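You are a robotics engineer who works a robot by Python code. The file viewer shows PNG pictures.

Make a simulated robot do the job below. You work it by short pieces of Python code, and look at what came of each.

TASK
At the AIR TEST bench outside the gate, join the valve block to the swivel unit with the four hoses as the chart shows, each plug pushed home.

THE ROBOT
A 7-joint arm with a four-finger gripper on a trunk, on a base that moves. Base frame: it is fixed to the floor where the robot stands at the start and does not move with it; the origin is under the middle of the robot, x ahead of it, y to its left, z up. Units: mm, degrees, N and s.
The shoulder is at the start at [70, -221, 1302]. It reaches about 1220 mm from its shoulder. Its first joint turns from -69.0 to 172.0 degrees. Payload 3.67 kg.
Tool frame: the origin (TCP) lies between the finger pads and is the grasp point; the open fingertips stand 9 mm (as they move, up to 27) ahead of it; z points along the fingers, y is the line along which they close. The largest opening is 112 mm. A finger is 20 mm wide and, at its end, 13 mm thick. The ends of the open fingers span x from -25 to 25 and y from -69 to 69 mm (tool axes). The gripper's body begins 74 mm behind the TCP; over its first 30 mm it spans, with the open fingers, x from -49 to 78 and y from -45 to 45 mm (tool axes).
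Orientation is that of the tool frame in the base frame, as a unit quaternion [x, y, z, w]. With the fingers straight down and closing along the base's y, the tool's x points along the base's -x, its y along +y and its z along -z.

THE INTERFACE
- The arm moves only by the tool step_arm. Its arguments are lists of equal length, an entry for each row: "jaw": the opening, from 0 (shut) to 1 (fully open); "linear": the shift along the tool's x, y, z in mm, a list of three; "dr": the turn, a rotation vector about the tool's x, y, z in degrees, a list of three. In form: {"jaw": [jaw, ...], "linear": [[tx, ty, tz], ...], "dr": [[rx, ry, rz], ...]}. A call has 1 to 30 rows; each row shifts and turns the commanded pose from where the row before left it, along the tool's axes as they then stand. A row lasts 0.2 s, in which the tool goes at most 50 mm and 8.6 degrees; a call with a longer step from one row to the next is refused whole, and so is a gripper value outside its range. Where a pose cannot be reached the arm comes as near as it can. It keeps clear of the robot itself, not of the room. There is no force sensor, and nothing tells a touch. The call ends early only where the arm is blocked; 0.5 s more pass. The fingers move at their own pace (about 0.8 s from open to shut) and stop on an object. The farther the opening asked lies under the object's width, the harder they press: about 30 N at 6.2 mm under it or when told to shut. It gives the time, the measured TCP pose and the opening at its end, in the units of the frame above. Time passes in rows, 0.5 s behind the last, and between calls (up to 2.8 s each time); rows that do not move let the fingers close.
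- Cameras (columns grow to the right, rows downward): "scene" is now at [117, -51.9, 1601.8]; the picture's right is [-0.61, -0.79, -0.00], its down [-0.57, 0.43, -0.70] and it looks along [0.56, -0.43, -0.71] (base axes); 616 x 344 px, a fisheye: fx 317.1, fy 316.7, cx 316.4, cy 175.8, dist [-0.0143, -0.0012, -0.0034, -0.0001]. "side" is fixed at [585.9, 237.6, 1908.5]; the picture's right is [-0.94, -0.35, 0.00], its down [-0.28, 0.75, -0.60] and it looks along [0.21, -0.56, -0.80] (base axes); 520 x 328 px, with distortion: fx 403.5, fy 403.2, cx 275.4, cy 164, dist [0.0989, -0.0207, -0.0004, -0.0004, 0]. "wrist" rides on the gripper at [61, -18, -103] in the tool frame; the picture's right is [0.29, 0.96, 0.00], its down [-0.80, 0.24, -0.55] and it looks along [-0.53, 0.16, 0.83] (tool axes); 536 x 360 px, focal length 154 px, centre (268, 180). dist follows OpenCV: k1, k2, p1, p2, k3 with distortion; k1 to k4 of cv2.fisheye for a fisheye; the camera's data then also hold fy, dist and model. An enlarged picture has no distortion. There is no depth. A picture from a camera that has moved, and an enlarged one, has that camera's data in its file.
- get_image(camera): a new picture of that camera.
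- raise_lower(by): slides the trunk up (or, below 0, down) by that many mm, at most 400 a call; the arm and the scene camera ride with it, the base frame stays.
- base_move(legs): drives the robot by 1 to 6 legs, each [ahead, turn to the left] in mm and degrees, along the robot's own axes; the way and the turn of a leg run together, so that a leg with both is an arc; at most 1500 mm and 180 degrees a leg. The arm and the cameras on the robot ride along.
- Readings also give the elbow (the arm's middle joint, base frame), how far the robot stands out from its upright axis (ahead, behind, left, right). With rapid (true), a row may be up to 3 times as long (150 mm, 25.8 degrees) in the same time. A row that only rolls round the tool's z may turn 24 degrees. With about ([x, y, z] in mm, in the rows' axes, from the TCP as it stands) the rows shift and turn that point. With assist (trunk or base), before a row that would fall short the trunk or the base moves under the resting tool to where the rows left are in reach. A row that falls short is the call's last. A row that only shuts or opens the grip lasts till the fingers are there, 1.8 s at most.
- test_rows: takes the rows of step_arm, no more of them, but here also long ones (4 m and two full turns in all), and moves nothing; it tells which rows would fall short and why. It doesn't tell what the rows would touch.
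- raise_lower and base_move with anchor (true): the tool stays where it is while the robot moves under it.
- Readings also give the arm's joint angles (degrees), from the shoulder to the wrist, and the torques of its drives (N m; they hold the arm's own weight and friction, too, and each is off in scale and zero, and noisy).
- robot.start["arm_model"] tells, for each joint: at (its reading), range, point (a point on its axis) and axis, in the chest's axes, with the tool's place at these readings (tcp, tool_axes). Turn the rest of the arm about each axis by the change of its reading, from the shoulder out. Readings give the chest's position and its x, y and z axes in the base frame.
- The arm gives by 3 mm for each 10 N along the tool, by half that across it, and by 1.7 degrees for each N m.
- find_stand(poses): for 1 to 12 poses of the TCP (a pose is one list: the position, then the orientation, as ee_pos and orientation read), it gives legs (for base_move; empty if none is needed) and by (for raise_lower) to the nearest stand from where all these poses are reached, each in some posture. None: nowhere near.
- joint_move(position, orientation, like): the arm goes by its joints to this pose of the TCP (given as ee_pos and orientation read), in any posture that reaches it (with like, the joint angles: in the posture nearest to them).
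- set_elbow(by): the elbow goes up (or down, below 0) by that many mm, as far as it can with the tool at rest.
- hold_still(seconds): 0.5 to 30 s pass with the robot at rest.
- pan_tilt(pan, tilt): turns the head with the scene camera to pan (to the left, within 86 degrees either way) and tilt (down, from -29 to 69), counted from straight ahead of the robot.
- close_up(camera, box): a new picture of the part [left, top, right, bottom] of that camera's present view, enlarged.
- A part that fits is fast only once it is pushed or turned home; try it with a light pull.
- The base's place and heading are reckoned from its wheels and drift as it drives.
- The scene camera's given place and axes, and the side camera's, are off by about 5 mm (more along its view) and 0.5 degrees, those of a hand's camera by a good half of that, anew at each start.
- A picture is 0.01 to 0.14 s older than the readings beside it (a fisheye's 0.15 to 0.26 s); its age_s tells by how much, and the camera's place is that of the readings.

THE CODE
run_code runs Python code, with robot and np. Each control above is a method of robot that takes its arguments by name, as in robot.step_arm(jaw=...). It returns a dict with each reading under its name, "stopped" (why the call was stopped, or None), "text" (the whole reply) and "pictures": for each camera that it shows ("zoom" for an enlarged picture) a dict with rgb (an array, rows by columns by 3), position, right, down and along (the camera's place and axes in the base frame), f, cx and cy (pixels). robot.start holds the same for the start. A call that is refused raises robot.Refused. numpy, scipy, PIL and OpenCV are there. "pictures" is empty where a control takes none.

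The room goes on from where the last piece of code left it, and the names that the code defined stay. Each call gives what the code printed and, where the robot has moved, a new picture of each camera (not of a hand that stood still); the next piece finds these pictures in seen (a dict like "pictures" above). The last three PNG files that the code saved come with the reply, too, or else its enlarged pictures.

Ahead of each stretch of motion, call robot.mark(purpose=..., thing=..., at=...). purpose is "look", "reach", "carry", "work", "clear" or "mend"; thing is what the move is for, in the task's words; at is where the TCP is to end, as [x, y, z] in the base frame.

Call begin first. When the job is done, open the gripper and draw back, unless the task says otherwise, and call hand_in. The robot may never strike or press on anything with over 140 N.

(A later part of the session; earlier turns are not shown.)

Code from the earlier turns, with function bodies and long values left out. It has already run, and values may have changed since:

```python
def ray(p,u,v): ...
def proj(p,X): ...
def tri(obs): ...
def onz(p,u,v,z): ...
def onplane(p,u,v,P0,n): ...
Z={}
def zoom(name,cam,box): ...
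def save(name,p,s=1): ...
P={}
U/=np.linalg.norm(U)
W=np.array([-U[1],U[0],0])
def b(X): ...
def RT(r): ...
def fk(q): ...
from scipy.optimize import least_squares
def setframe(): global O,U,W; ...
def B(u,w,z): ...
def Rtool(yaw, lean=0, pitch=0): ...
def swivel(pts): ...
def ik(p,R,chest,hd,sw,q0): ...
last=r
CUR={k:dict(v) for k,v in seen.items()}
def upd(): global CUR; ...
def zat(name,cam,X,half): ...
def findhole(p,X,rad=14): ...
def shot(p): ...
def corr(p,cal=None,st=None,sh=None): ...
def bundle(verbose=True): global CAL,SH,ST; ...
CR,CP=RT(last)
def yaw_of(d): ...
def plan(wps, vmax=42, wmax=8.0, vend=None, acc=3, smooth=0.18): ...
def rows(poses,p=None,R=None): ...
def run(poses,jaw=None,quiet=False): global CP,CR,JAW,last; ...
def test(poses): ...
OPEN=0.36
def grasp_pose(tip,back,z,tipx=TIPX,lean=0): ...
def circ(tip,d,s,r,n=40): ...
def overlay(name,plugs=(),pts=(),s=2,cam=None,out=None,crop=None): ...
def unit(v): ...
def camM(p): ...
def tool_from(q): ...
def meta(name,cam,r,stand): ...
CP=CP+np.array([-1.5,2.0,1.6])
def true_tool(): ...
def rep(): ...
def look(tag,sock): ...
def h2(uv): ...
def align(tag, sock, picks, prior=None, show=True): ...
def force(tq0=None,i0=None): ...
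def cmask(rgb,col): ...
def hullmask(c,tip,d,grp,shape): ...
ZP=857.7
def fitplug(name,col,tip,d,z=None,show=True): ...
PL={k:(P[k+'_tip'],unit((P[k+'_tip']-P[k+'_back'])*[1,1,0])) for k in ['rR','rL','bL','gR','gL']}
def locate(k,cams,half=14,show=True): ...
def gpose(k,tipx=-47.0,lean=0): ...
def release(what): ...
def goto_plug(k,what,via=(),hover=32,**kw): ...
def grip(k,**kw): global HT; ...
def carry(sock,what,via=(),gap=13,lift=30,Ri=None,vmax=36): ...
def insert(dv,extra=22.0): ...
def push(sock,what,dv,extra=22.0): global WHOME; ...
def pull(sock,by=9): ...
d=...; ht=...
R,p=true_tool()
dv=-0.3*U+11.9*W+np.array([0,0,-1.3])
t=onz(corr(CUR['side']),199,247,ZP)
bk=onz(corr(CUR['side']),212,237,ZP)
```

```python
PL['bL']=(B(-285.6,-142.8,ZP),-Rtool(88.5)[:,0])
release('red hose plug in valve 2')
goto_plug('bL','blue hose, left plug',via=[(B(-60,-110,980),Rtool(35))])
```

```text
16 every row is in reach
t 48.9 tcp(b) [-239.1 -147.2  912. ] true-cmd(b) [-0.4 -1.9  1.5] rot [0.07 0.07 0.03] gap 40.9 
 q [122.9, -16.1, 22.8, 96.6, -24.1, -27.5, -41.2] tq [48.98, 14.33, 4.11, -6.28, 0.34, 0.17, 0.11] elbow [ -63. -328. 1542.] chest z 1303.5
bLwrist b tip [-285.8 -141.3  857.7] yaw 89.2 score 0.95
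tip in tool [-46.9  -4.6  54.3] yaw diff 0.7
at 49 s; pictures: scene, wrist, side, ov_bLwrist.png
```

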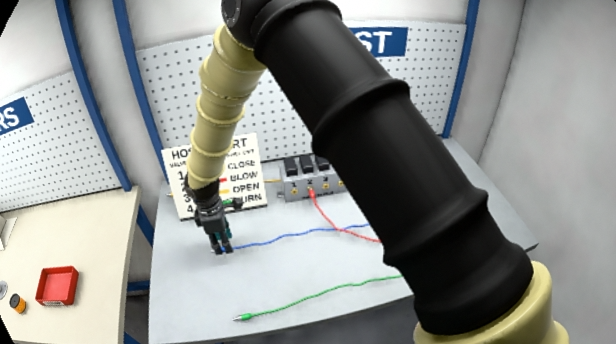

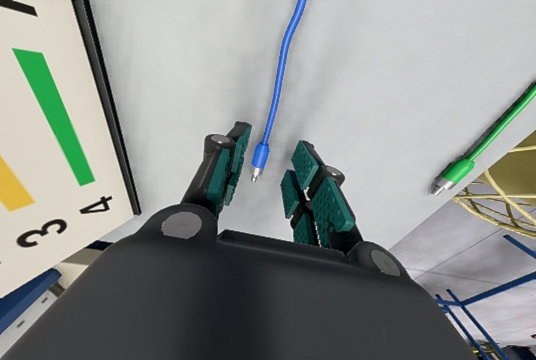

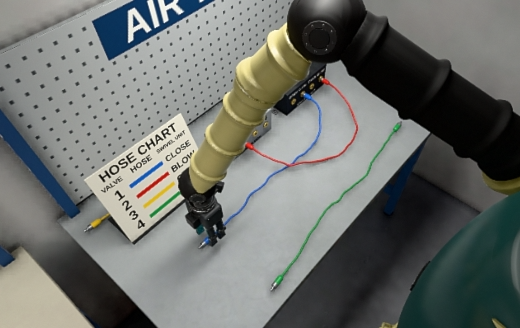

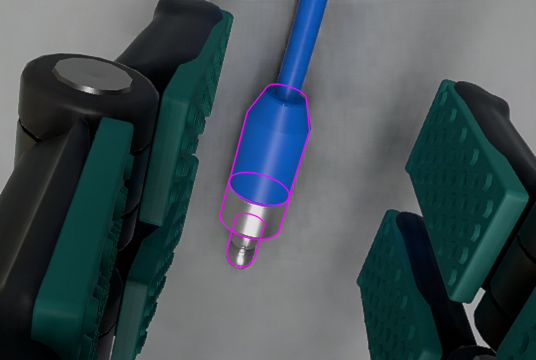

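```python
grip('bL')
```

```text
t 50.7 tcp(b) [-240.7 -144.7  879.7] true-cmd(b) [-2.1 -2.4  2. ] rot [-0.05  0.   -0.27] gap 15.8 
 q [119.6, -17.0, 21.5, 94.7, -24.9, -26.2, -41.7] tq [48.62, 12.66, 4.51, -5.89, 0.24, 0.17, 0.08] elbow [ -69. -320. 1518.] chest z 1303.5
HT [-45.146  -1.4    22.012]
at 51 s; pictures: scene, wrist, side, ov_wg.png
```

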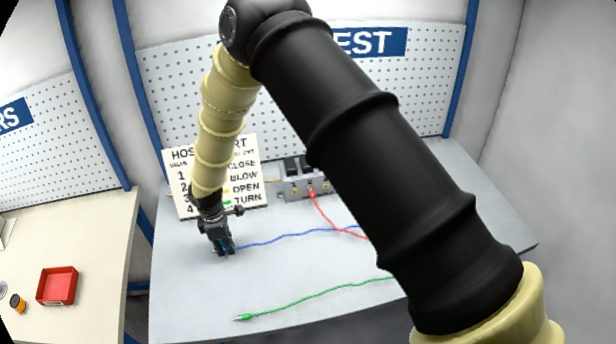

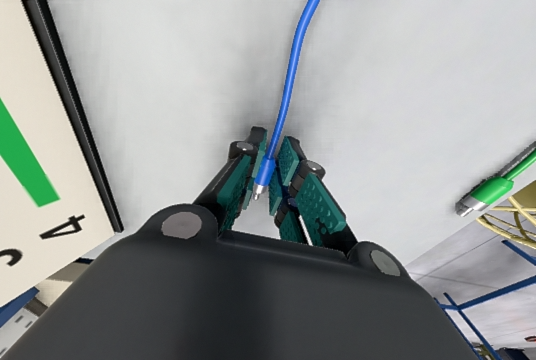

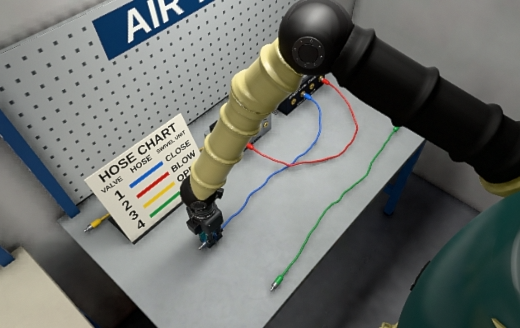

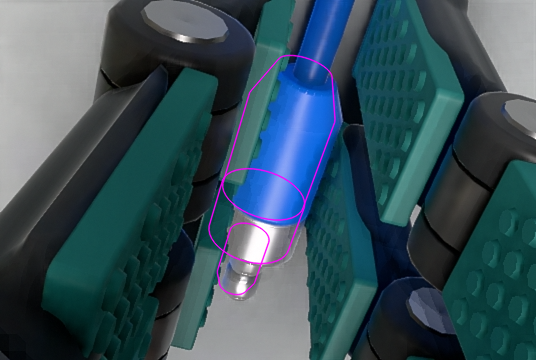

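```python
HT=np.array([-46.8,-0.6,21.8])
carry('V1','blue hose plug to valve 1',via=[(B(-170,-135,930),Rtool(40)),(B(-50,-112,932),Rtool(6))]);look('10','V1');TQ0=last['joint torques']
```

```text
17 every row is in reach
t 54.5 tcp(b) [ -0.8 -61.4 920.8] true-cmd(b) [-1.5 -2.1 -0.1] rot [ 0.21  0.02 -0.02] gap 15.8 
 q [123.1, -7.8, 2.8, 95.4, 3.8, -27.5, 4.7] tq [53.38, 4.77, -0.46, -7.23, 0.23, 0.11, 0.06] elbow [  22. -310. 1552.] chest z 1301.0
w10 None [[228.364 292.328]] tip [[244.856 245.977]]
si10 (np.float64(239.92177589852008), np.float64(148.28541226215646), np.float64(32.52516169673151)) [[238.808 146.934]] tip [[278.015 175.867]]
at 55 s; pictures: scene, wrist, side, ov_w10.png, ov_si10.png
```

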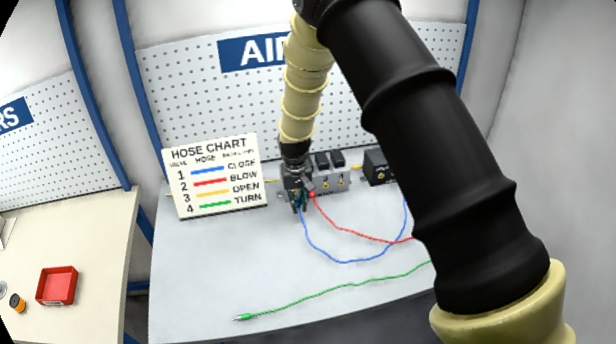

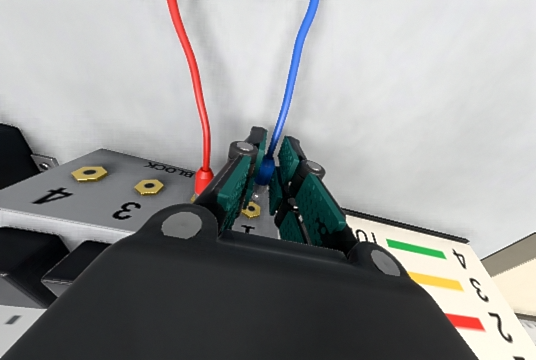

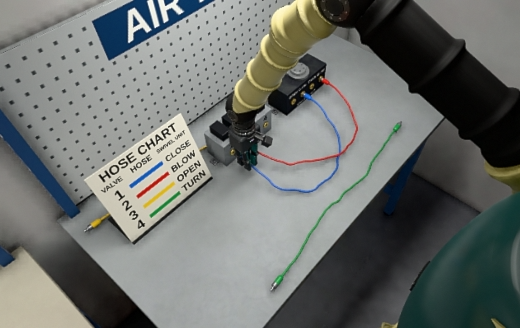

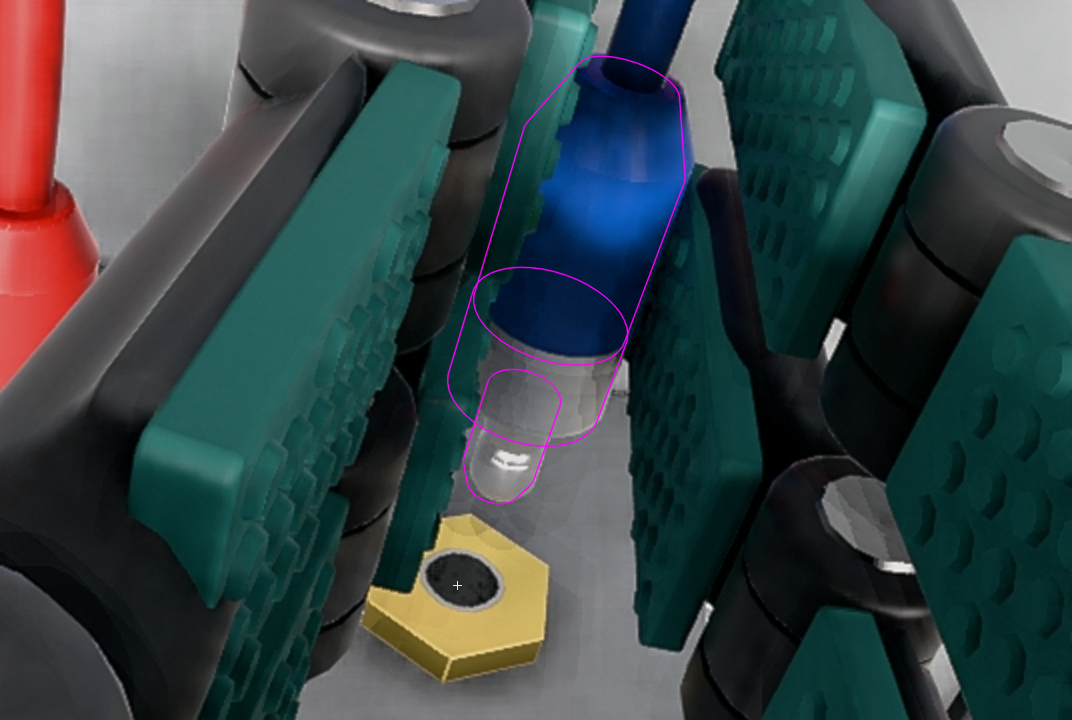

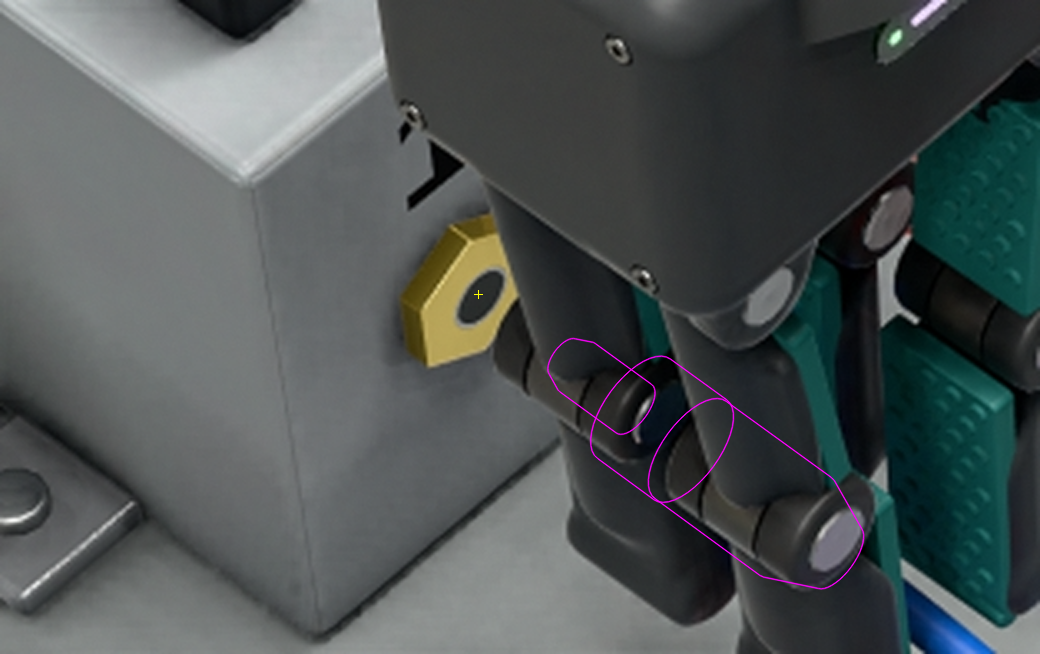

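```python
def rowshift(obs_):
    def f(x):
        r=list(x/1.5)
        for n,k,uv in obs_:
            c=corr(Z[n]);sc=c['f']/((P[k]-c['position'])@c['along']);r+=list((proj(c,P[k]+x)[0]-uv)/sc/0.25)
        return r
    s=least_squares(f,np.zeros(3));print('row shift (u,w,z)',np.array([s.x@U,s.x@W,s.x[2]]).round(2),'chi2',round(2*s.cost,1),'sd',np.sqrt(np.diag(np.linalg.inv(s.jac.T@s.jac))).round(2));return s.x
zat('w10c','wrist',[P['V3'],P['V4']],20)
sh=rowshift([('w10','V1',h2((463,580)))]+[('w10c',k,findhole(Z['w10c'],P[k])[:2]) for k in ['V3','V4']])
ht,d,s,dv=align('10','V1',{'w10':{'nip':(502,468),'back':(633,79),'hole':(463,580)}},prior=np.array([-46.8,-0.6,21.8]),show=False)
R,p=true_tool();dv2=P['V1']+sh-(p+R@ht);print(dv2@U,dv2@W,dv2[2])
```

```text
row shift (u,w,z) [-0.44 -0.77 -0.38] chi2 0.9 sd [0.21 0.27 0.26]
chi2 0.9 tip in tool [-46.66  -0.27  21.57] plug yaw -0.1 pitch 0.9 socket shift [-0.48 -0.51 -0.43] off [ 0. -0.]
socket - tip (u,w,z) [ 0.02 14.2  -0.82] sd [0.34 1.16 1.27]
0.0574871793318821 13.943148720014706 -0.7611462235092858
at 55 s; pictures: 187_zoom.png
```

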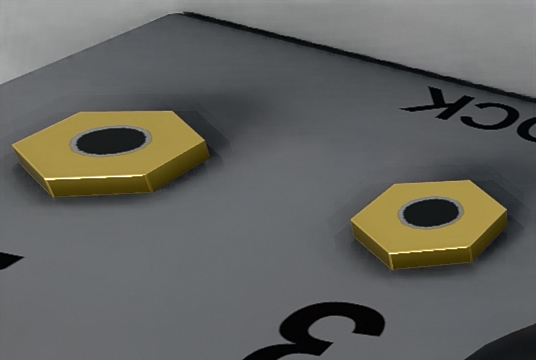

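```python
HT=ht;dv=0.0*U+13.8*W+np.array([0,0,-0.6]);push('V1','blue hose plug into valve 1',dv)
```

```text
t 56.4 tcp(b) [ -0.2 -31.3 921.1] true-cmd(b) [-0.9 -7.8  0.8] rot [ 0.18  0.89 -0.13] gap 15.8 
 q [121.0, -7.6, 2.3, 90.0, 3.5, -31.6, 4.6] tq [59.21, 5.58, -3.17, -15.17, 0.07, 4.95, 0.15] elbow [  24. -301. 1535.] chest z 1300.7
force [ 0.4 19.7 -8.7] depth 16.3
at 56 s; pictures: scene, wrist, side, 192_zoom.png
```

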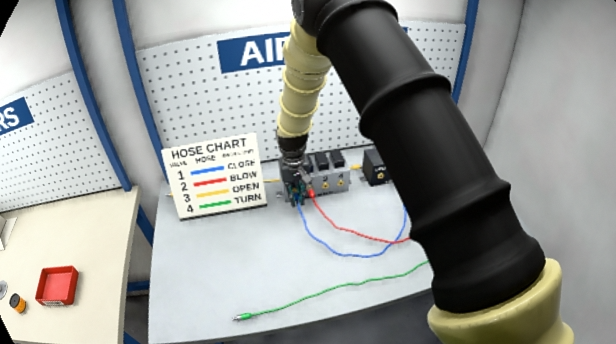

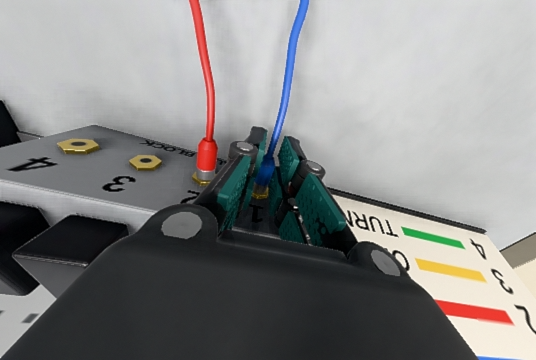

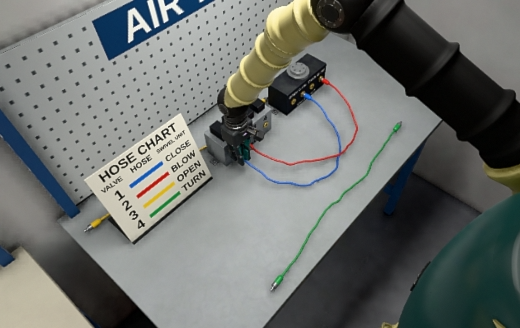

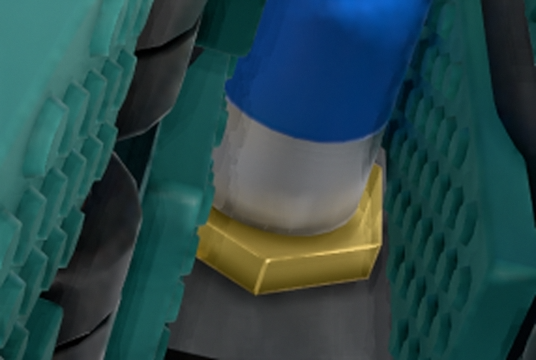

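```python
pull('V1',10.5);locate('gL',['scene','side'],half=16)
pg,Rg=gpose('gL');ph=pg+[0,0,32]
test(plan([(CP+[0,0,42]-W*4,CR),(B(-60,-160,980),Rtool(30)),(ph+[0,0,30],Rg),(ph,Rg),(pg,Rg)]))
```

```text
t 57.1 tcp(b) [  0.7 -30.3 920.2] true-cmd(b) [ 0.   3.7 -0.2] rot [ 0.19 -0.51 -0.03] gap 15.8 
 q [121.6, -7.7, 2.3, 91.3, 3.6, -29.5, 4.7] tq [49.34, 3.2, 1.84, -2.85, 0.24, -3.08, 0.02] elbow [  26. -303. 1540.] chest z 1302.2
force [ -0.6 -13.1   6.8] came back -0.9
gLscene g tip [-241.9 -371.2  857.7] yaw 94.4 score 0.92
gLside g tip [-242.6 -372.7  857.7] yaw 94.4 score 0.77
18 every row is in reach
at 57 s; pictures: scene, wrist, side, ov_gLscene.png, ov_gLside.png
```

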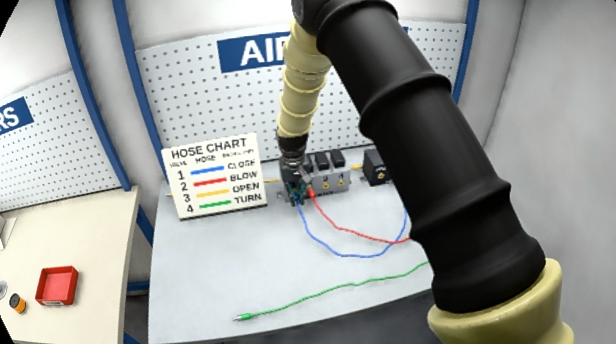

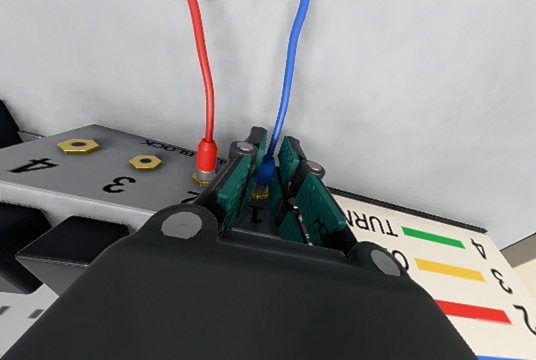

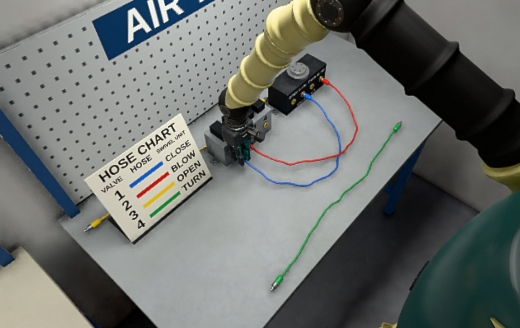

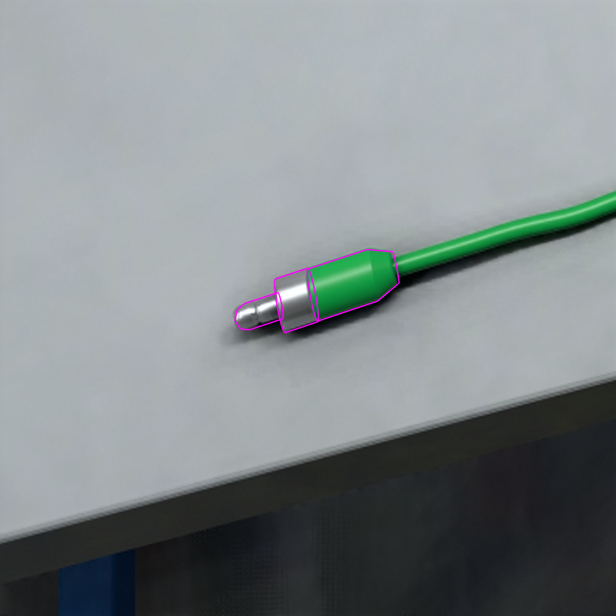

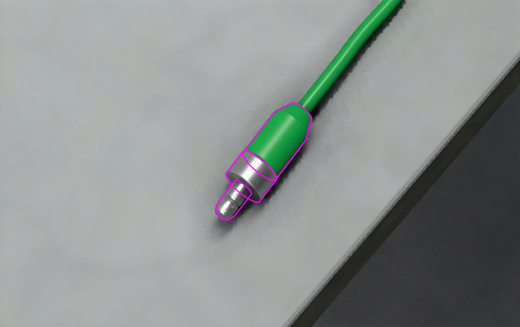

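```python
release('blue hose plug in valve 1')
goto_plug('gL','green hose, left plug',via=[(B(-60,-160,980),Rtool(30))])
```

```text
17 every row is in reach
t 62.9 tcp(b) [-196.4 -372.2  910.7] true-cmd(b) [-1.1 -2.5  0.2] rot [-0.36  0.07  0.12] gap 39.8 
 q [123.9, -7.0, 35.7, 126.4, -86.3, -25.4, 18.7] tq [41.06, 10.29, 8.87, -1.63, 0.22, 0.02, 0.14] elbow [  10. -319. 1565.] chest z 1303.4
gLwrist g tip [-243.  -370.8  857.7] yaw 94.1 score 0.9
tip in tool [-46.5  -5.2  53. ] yaw diff -0.1
at 63 s; pictures: scene, wrist, side, ov_gLwrist.png
```

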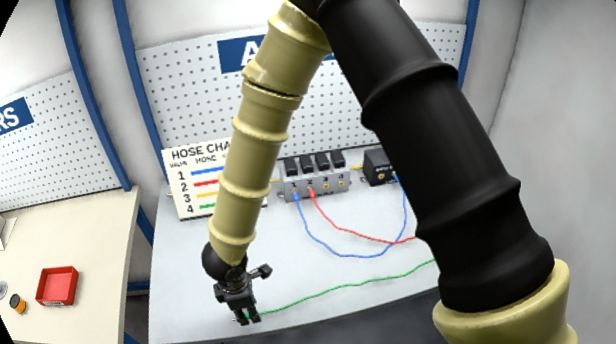

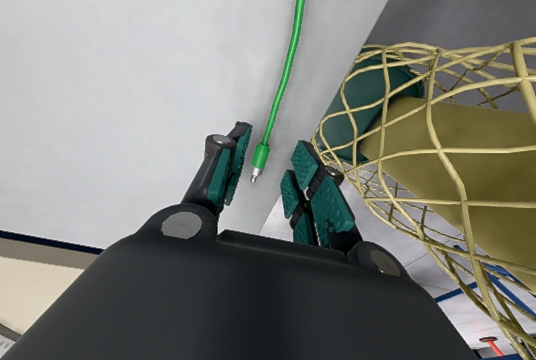

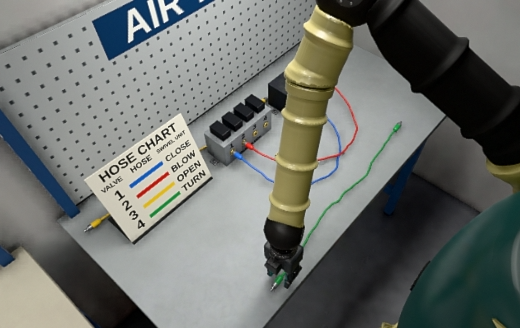

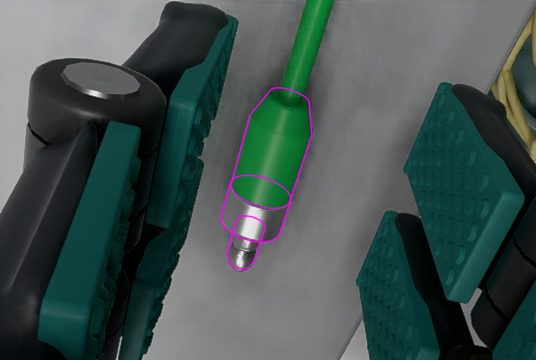

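```python
grip('gL')
```

```text
t 64.7 tcp(b) [-195.2 -367.3  878.4] true-cmd(b) [0.4 0.1 0.1] rot [ 0.19  0.1  -0.02] gap 16.2 
 q [121.1, -9.3, 33.4, 124.6, -91.7, -23.8, 23.6] tq [40.66, 11.18, 9.1, -1.03, 0.24, 0.12, 0.03] elbow [  -8. -309. 1540.] chest z 1303.5
HT [-48.05   -1.4    20.652]
at 65 s; pictures: scene, wrist, side, ov_wg.png
```

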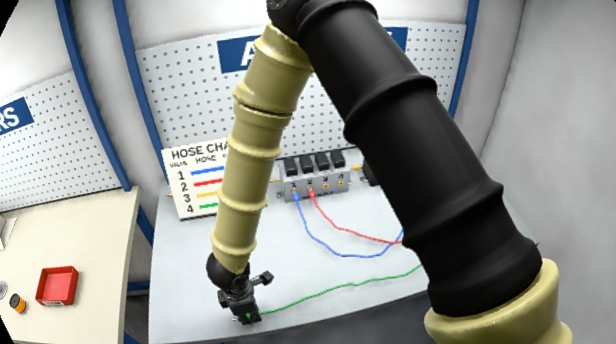

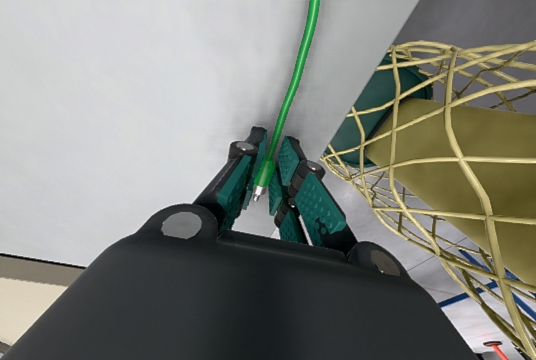

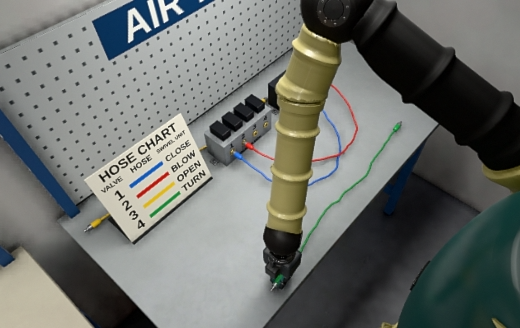

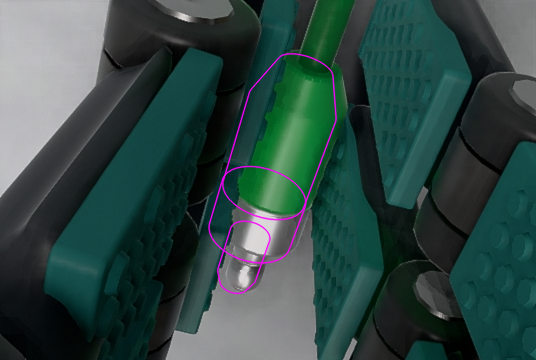

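```python
HT=np.array([-47.6,-0.6,21.0])
carry('V4','green hose plug to valve 4',via=[(B(-90,-270,1010),Rtool(68)),(B(100,-165,1020),Rtool(22))],vmax=42);look('11','V4');TQ0=last['joint torques']
```

```text
18 every row is in reach
t 68.7 tcp(b) [156.2 -60.9 919. ] true-cmd(b) [-0.4 -0.7 -1.1] rot [-0.27  0.04 -0.08] gap 16.2 
 q [120.2, 24.4, 17.8, 96.1, -50.7, -36.3, 32.5] tq [51.86, -8.59, 10.64, -5.87, 0.14, 0.1, 0.15] elbow [ 300. -329. 1512.] chest z 1303.9
w11 (np.float64(230.29377431906613), np.float64(295.3346303501946), np.float64(51.312146182212224)) [[232.251 292.392]] tip [[243.659 246.25 ]]
si11 (np.float64(244.67627494456764), np.float64(147.7937915742794), np.float64(31.64759719636442)) [[243.685 147.214]] tip [[282.986 172.342]]
at 69 s; pictures: scene, wrist, side, ov_w11.png, ov_si11.png
```

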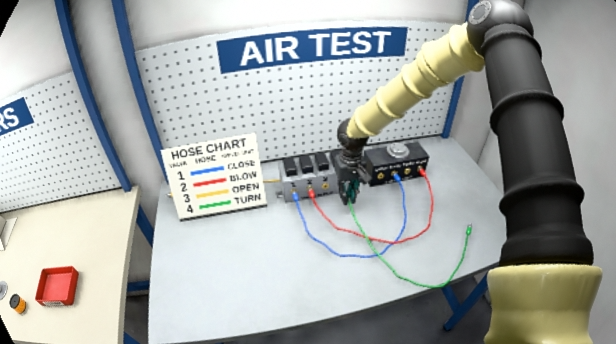

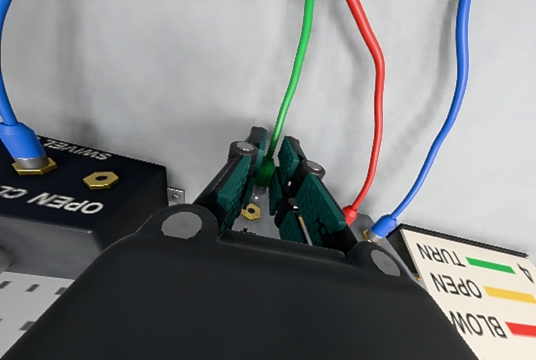

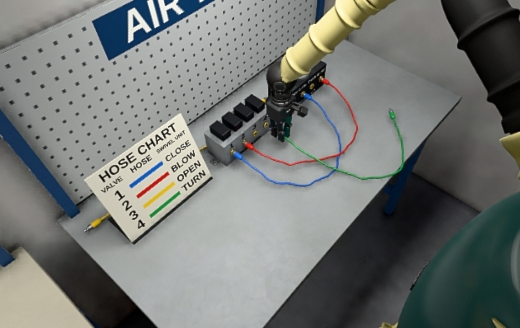

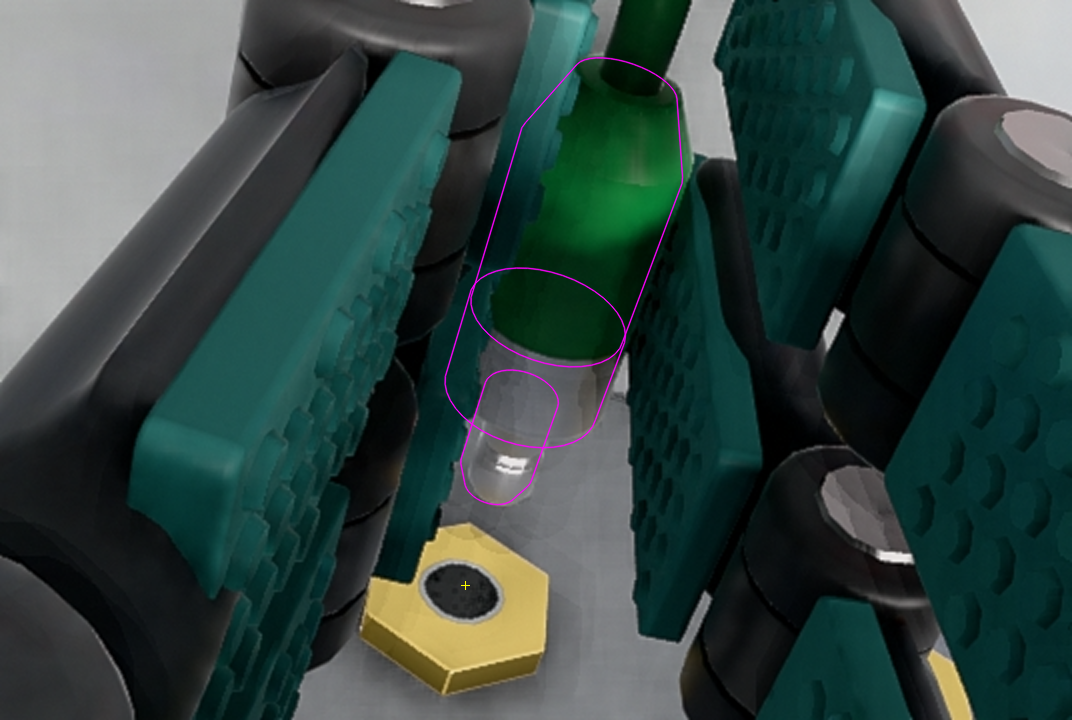

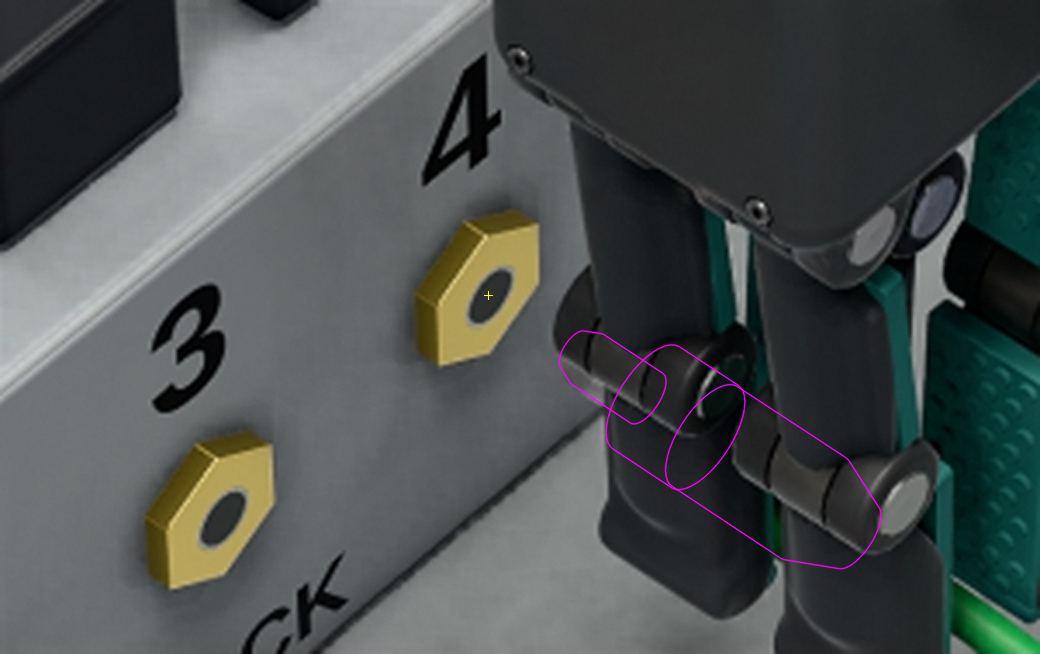

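```python
zat('w11c','wrist',[P['S1']],20)
sh=rowshift([('w11','V4',(230.3,295.3)),('w11c','S1',findhole(Z['w11c'],P['S1'])[:2])])
ht,d,s,dv=align('11','V4',{'w11':{'nip':(501,471),'back':(632,81),'hole':(461,591)}},prior=np.array([-47.6,-0.6,21.2]),show=False)
R,p=true_tool();dv2=P['V4']+sh-(p+R@ht);print(dv2@U,dv2@W,dv2[2])
assert np.linalg.norm(dv2-dv)<2.0
HT=ht;push('V4','green hose plug into valve 4',dv2)
```

```text
row shift (u,w,z) [ 0.19  0.82 -0.03] chi2 1.0 sd [0.25 0.28 0.28]
chi2 1.2 tip in tool [-47.61  -0.07  20.62] plug yaw -0.0 pitch 1.5 socket shift [0.28 0.5  0.46] off [-0.  0.]
socket - tip (u,w,z) [ 0.02 13.73  0.9 ] sd [0.35 1.17 1.26]
-0.062124188892261865 14.059447802322422 0.41827298647535827
t 70.6 tcp(b) [156.9 -31.5 920.6] true-cmd(b) [ 0.4 -7.4  0. ] rot [-0.31  0.75 -0.22] gap 16.2 
 q [117.7, 24.3, 20.3, 90.7, -48.6, -40.3, 29.3] tq [60.41, -8.85, 14.14, -13.33, -1.04, 3.97, 0.06] elbow [ 298. -321. 1496.] chest z 1303.5
force [-1.8 16.9 -1.9] depth 15.3
at 71 s; pictures: scene, wrist, side, 225_zoom.png, 230_zoom.png
```

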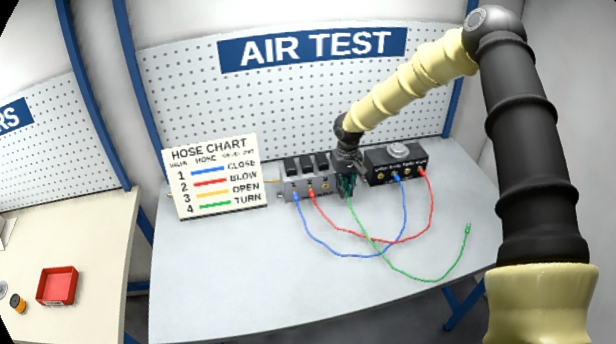

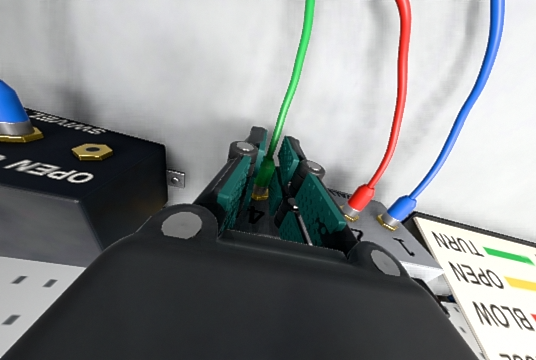

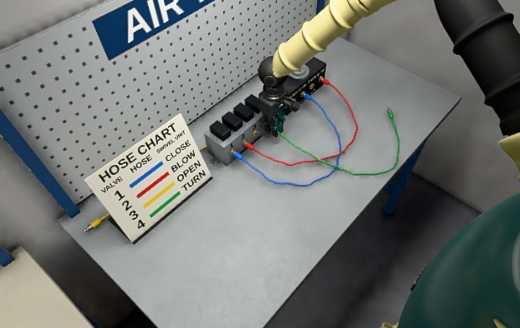

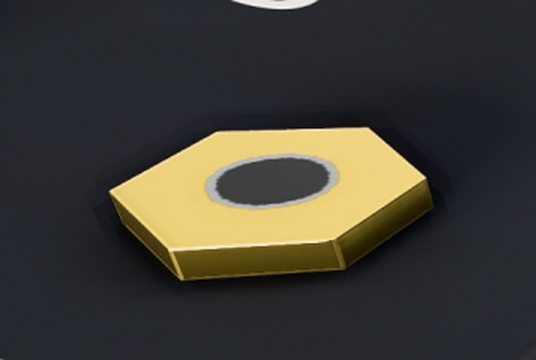

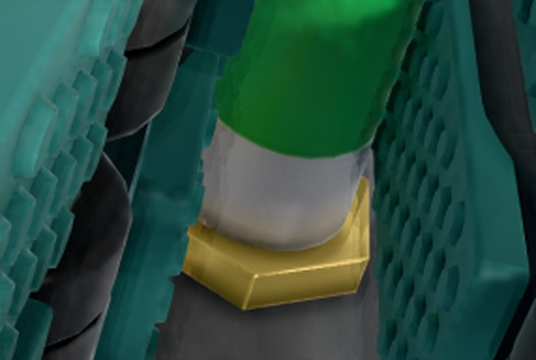

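```python
pull('V4',9.5)
t=onz(corr(CUR['side']),388,108,ZP);bk=onz(corr(CUR['side']),392,119,ZP);PL['gR']=(t,unit(t-bk));locate('gR',['scene','side'],half=16)
```

```text
t 71.1 tcp(b) [157.1 -31.5 920.3] true-cmd(b) [ 0.6  2.  -0.2] rot [-0.17 -0.09  0.02] gap 16.2 
 q [118.3, 24.1, 19.6, 91.6, -49.1, -38.9, 30.1] tq [51.84, -9.48, 12.56, -4.13, 0.72, -1.47, -0.17] elbow [ 297. -323. 1500.] chest z 1302.8
force [-0.5 -7.7  8. ] came back 0.0
gRscene g tip [ 533.8 -244.5  857.7] yaw -46.4 score 0.92
gRside g tip [ 533.4 -243.4  857.7] yaw -46.4 score 0.91
at 72 s; pictures: scene, wrist, side, ov_gRscene.png, ov_gRside.png
```

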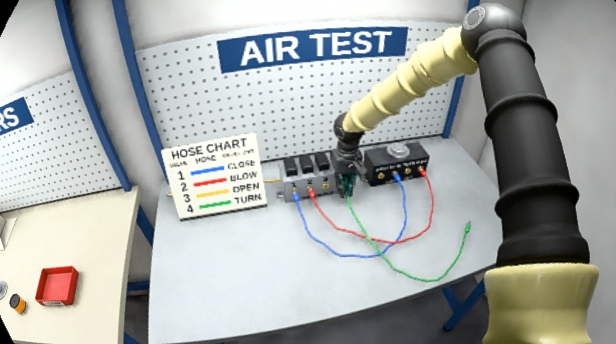

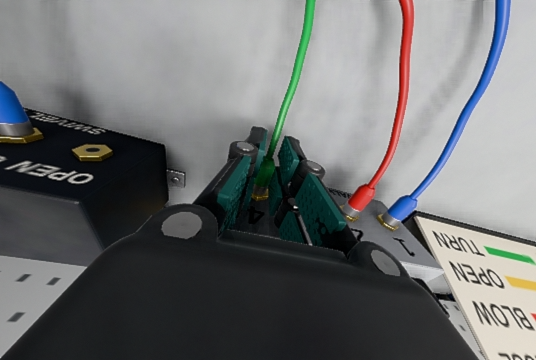

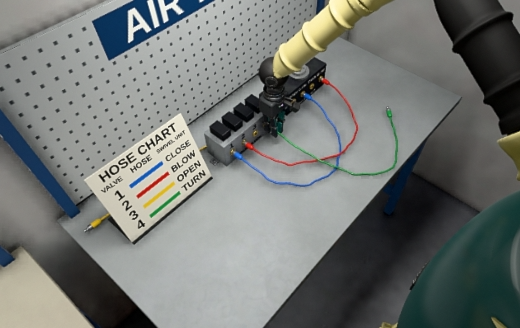

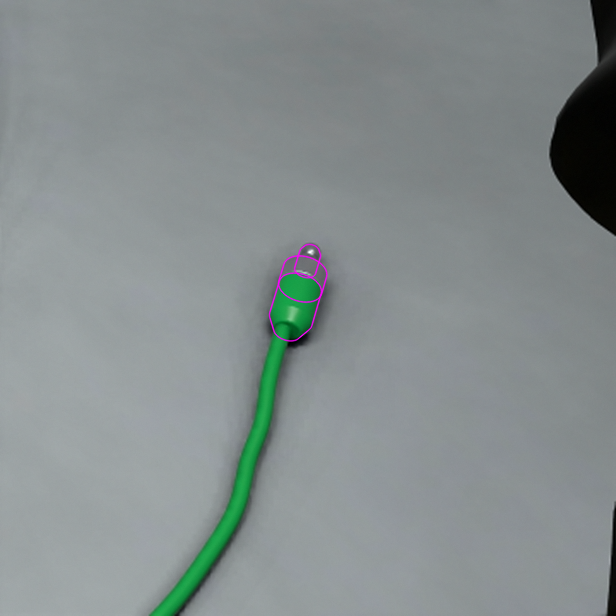

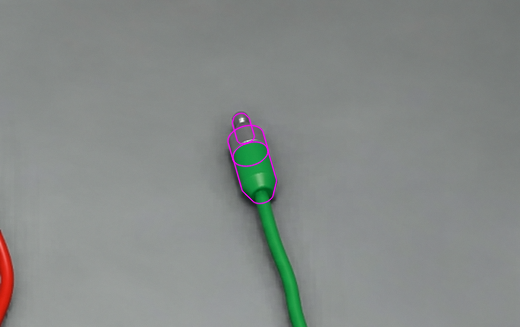

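```python
release('green hose plug in valve 4')
goto_plug('gR','green hose, right plug',via=[(B(270,-130,985),Rtool(-14))])
```

```text
15 every row is in reach
t 76.0 tcp(b) [ 499.4 -276.7  911.7] true-cmd(b) [ 0.8 -1.2  1.2] rot [-0.11  0.19 -0.07] gap 40.9 
 q [140.8, 46.8, -17.2, 106.8, -50.9, -26.9, 48.4] tq [33.48, -35.05, 8.27, -4.37, 0.09, 0.17, 0.08] elbow [ 481. -515. 1550.] chest z 1301.2
gRwrist g tip [ 534.3 -227.4  857.7] yaw -45.5 score 0.96
tip in tool [-59.4  11.5  53.9] yaw diff 0.8
at 76 s; pictures: scene, wrist, side, ov_gRwrist.png
```

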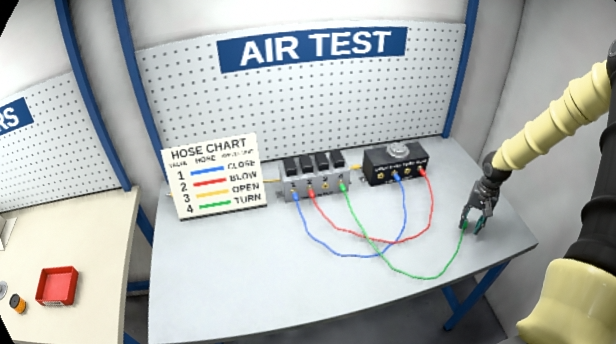

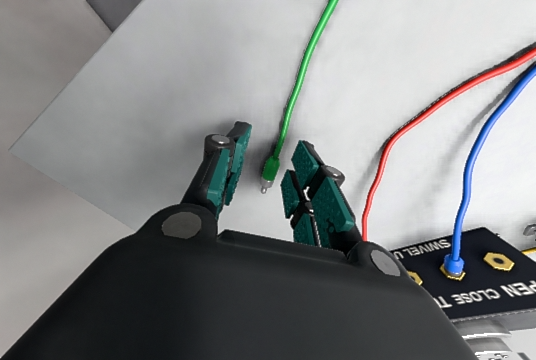

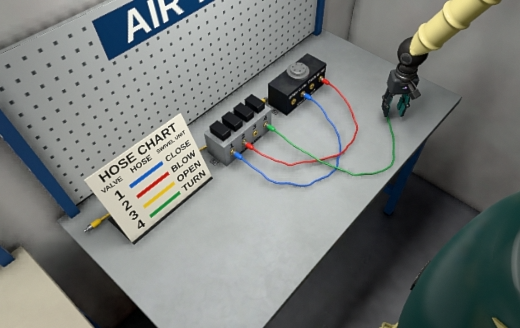

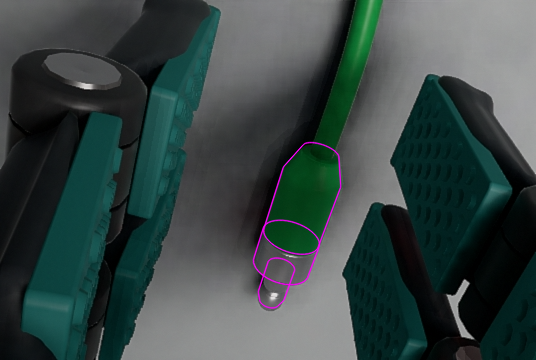

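```python
upd();locate('gR',['wrist'],half=22);print(robot.get_image(camera='wrist')['text'])
```

```text
gRwrist g tip [ 534.2 -227.2  857.7] yaw -45.2 score 0.96
taken
at 76 s; pictures: ov_gRwrist.png
```

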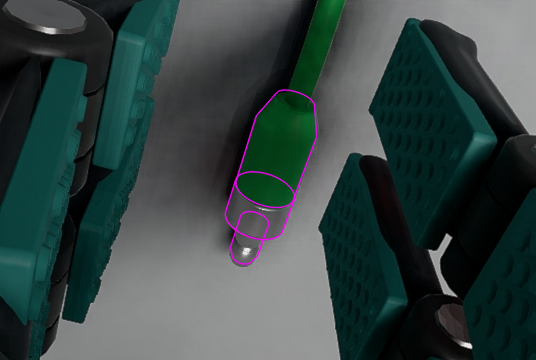

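```python
def grip(k,via=None,**kw):
    global HT
    R,p=true_tool();pg,Rg=gpose(k,**kw);tgt=pg+(CP-p)*0.5
    ps=plan(([(tgt+[0,0,via],Rg)] if via else [])+[(tgt,Rg)],vmax=18,acc=2)
    run(ps+[ps[-1]]*2,jaw=[OPEN]*(len(ps)+1)+[0])
    R,p=true_tool();HT=R.T@(PL[k][0]-p);HT[1]=-0.5;print('HT',HT)
    zat('wg','wrist',[p+R@HT,p+R@(HT+[50,0,0])],14);overlay('wg',[(p+R@HT,-R[:,0])],s=2)
grip('gR',via=19)
```

```text
t 78.0 tcp(b) [ 500.6 -259.6  878.4] true-cmd(b) [ 1.  -0.8  0.5] rot [-0.08  0.25  0.29] gap 16.0 
 q [135.2, 47.6, -13.2, 103.5, -51.1, -26.5, 48.1] tq [34.48, -31.11, 8.55, -4.92, 0.18, 0.03, 0.03] elbow [ 486. -490. 1518.] chest z 1300.7
HT [-46.801  -0.5    20.452]
at 78 s; pictures: scene, wrist, side, ov_wg.png
```

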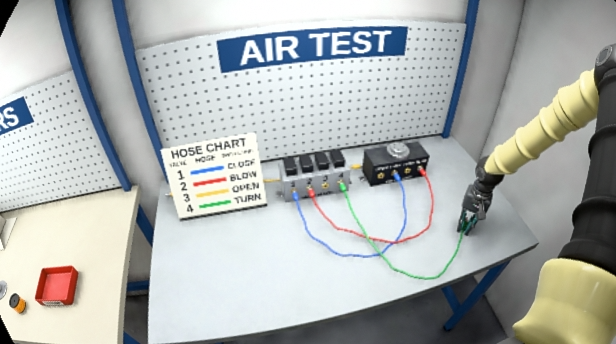

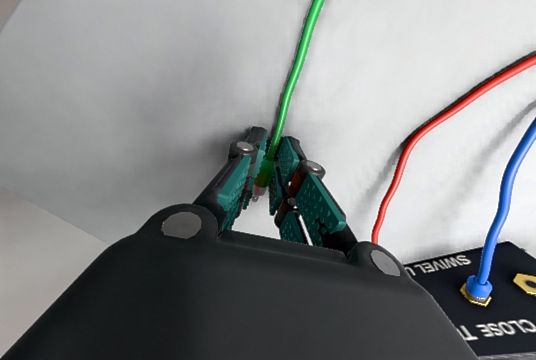

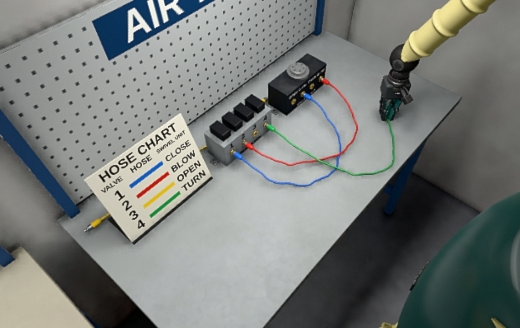

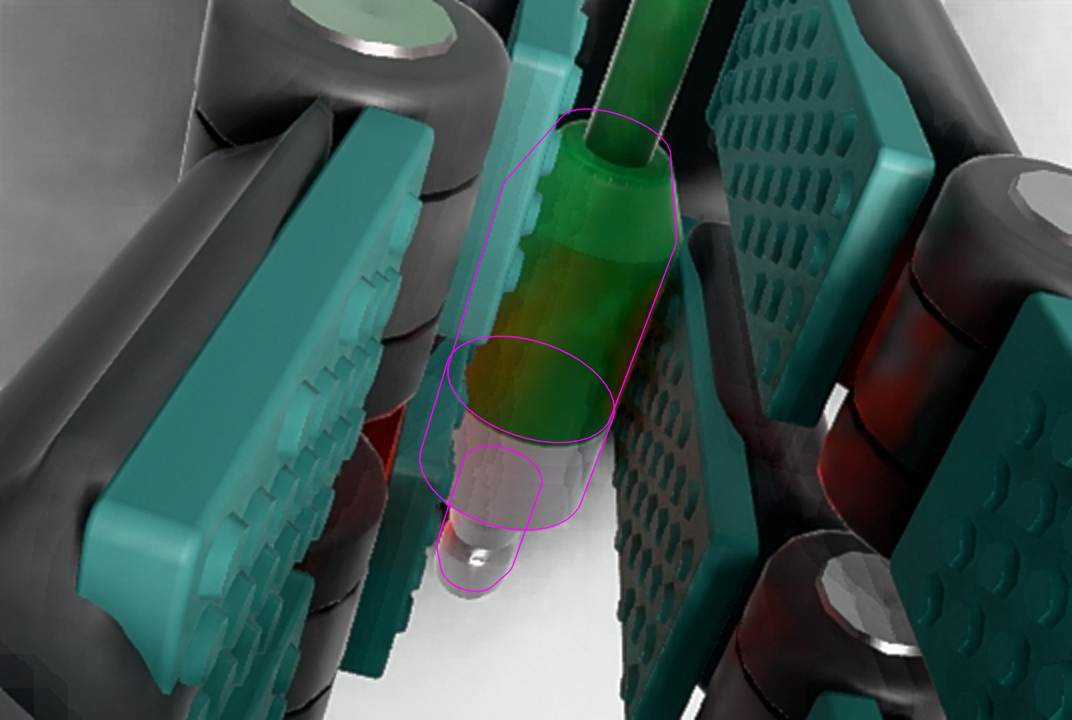

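```python
HT=np.array([-47.8,-0.4,20.7]);SHIFT=U*0.8+W*0.3
carry('S3','green hose plug to TURN',via=[(B(440,-180,970),Rtool(-18)),(B(407,-120,950),Rtool(0))]);look('12','S3');TQ0=last['joint torques']
```

```text
12 every row is in reach
t 80.9 tcp(b) [405.  -61.6 919.5] true-cmd(b) [ 0.8 -1.1 -0. ] rot [-0.03 -0.09  0.02] gap 16.0 
 q [120.9, 42.8, 14.1, 85.8, -52.0, -44.0, 11.0] tq [47.5, -19.87, 12.83, -6.19, 0.09, 0.18, 0.11] elbow [ 440. -410. 1471.] chest z 1302.6
w12 (np.float64(232.29241516966067), np.float64(290.8502994011976), np.float64(50.66163631104545)) [[236.34  293.692]] tip [[244.228 248.064]]
si12 (np.float64(243.32258064516128), np.float64(155.63049853372434), np.float64(27.88526754984903)) [[242.308 154.809]] tip [[283.94  173.691]]
at 81 s; pictures: scene, wrist, side, ov_w12.png, ov_si12.png
```

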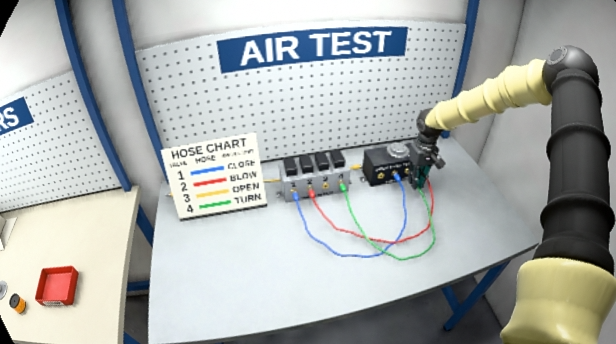

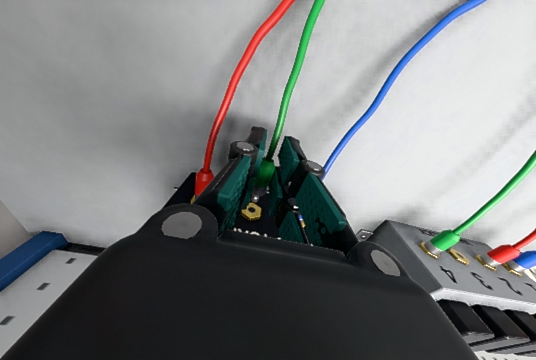

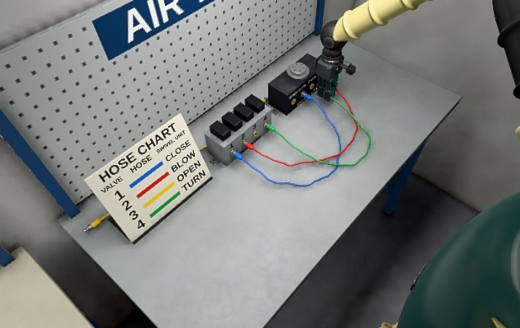

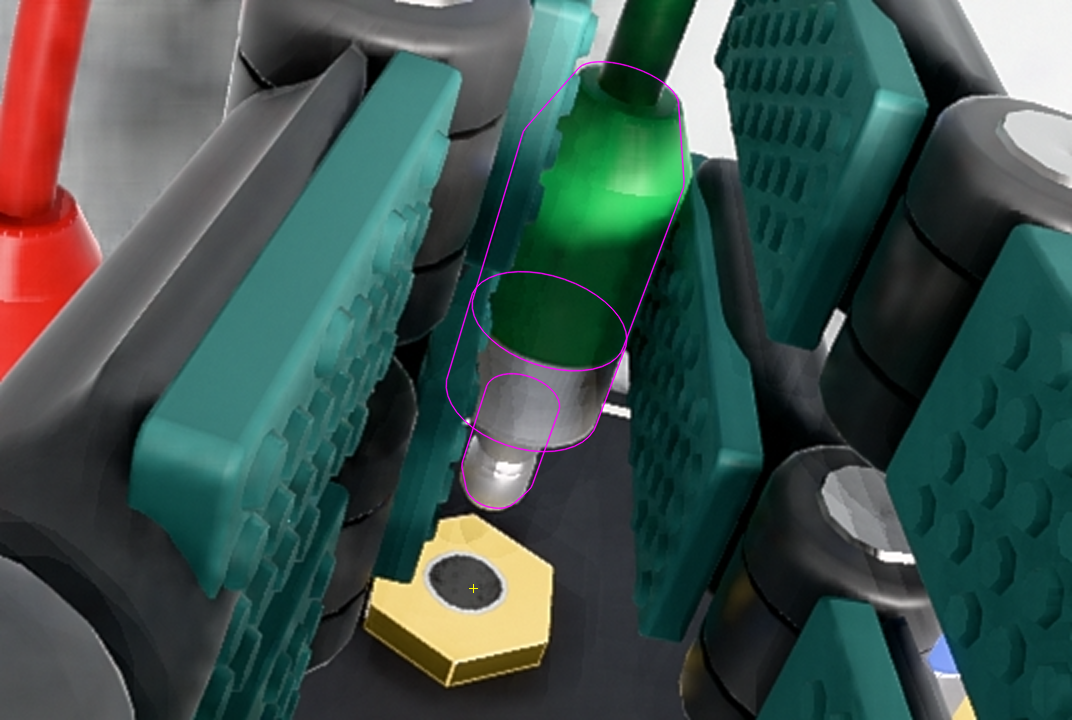

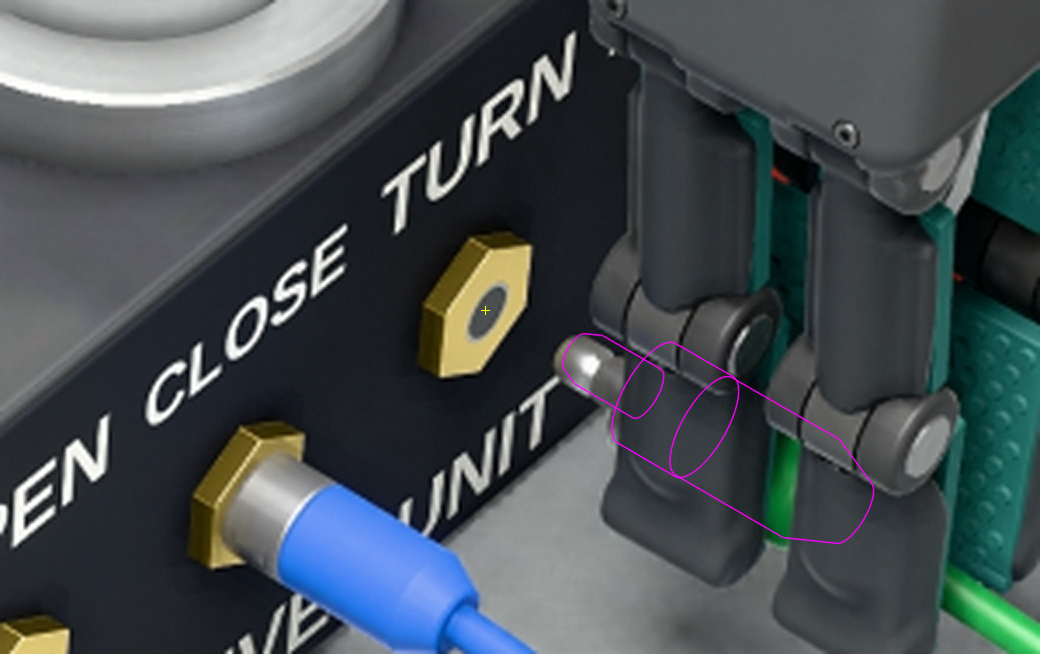

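```python
ht,d,s,dv=align('12','S3',{'w12':{'nip':(497,476),'back':(630,91),'hole':(465,582)},'si12':{'nip':(580,364),'hole':(487,312)}},show=False)
assert abs(dv@U)<2 and abs(dv[2])<2
HT=ht;push('S3','green hose plug into TURN',dv)
```

```text
chi2 2.5 tip in tool [-48.62  -0.25  20.93] plug yaw -0.4 pitch 1.3 socket shift [ 1.01 -0.23 -0.32] off [-0.   -0.   -0.48  0.53]
socket - tip (u,w,z) [-0.47 12.73 -0.15] sd [0.27 0.45 0.51]
t 82.7 tcp(b) [404.3 -32.1 920.2] true-cmd(b) [ 0.5 -6.3  0.8] rot [-0.03  0.43 -0.03] gap 15.7 
 q [117.7, 41.2, 16.7, 80.4, -49.1, -46.7, 8.2] tq [53.33, -21.3, 16.81, -12.15, -0.47, 4.17, 0.2] elbow [ 428. -393. 1458.] chest z 1301.2
force [ 1.3 16.7 -4.2] depth 16.8
at 83 s; pictures: scene, wrist, side, 271_zoom.png
```

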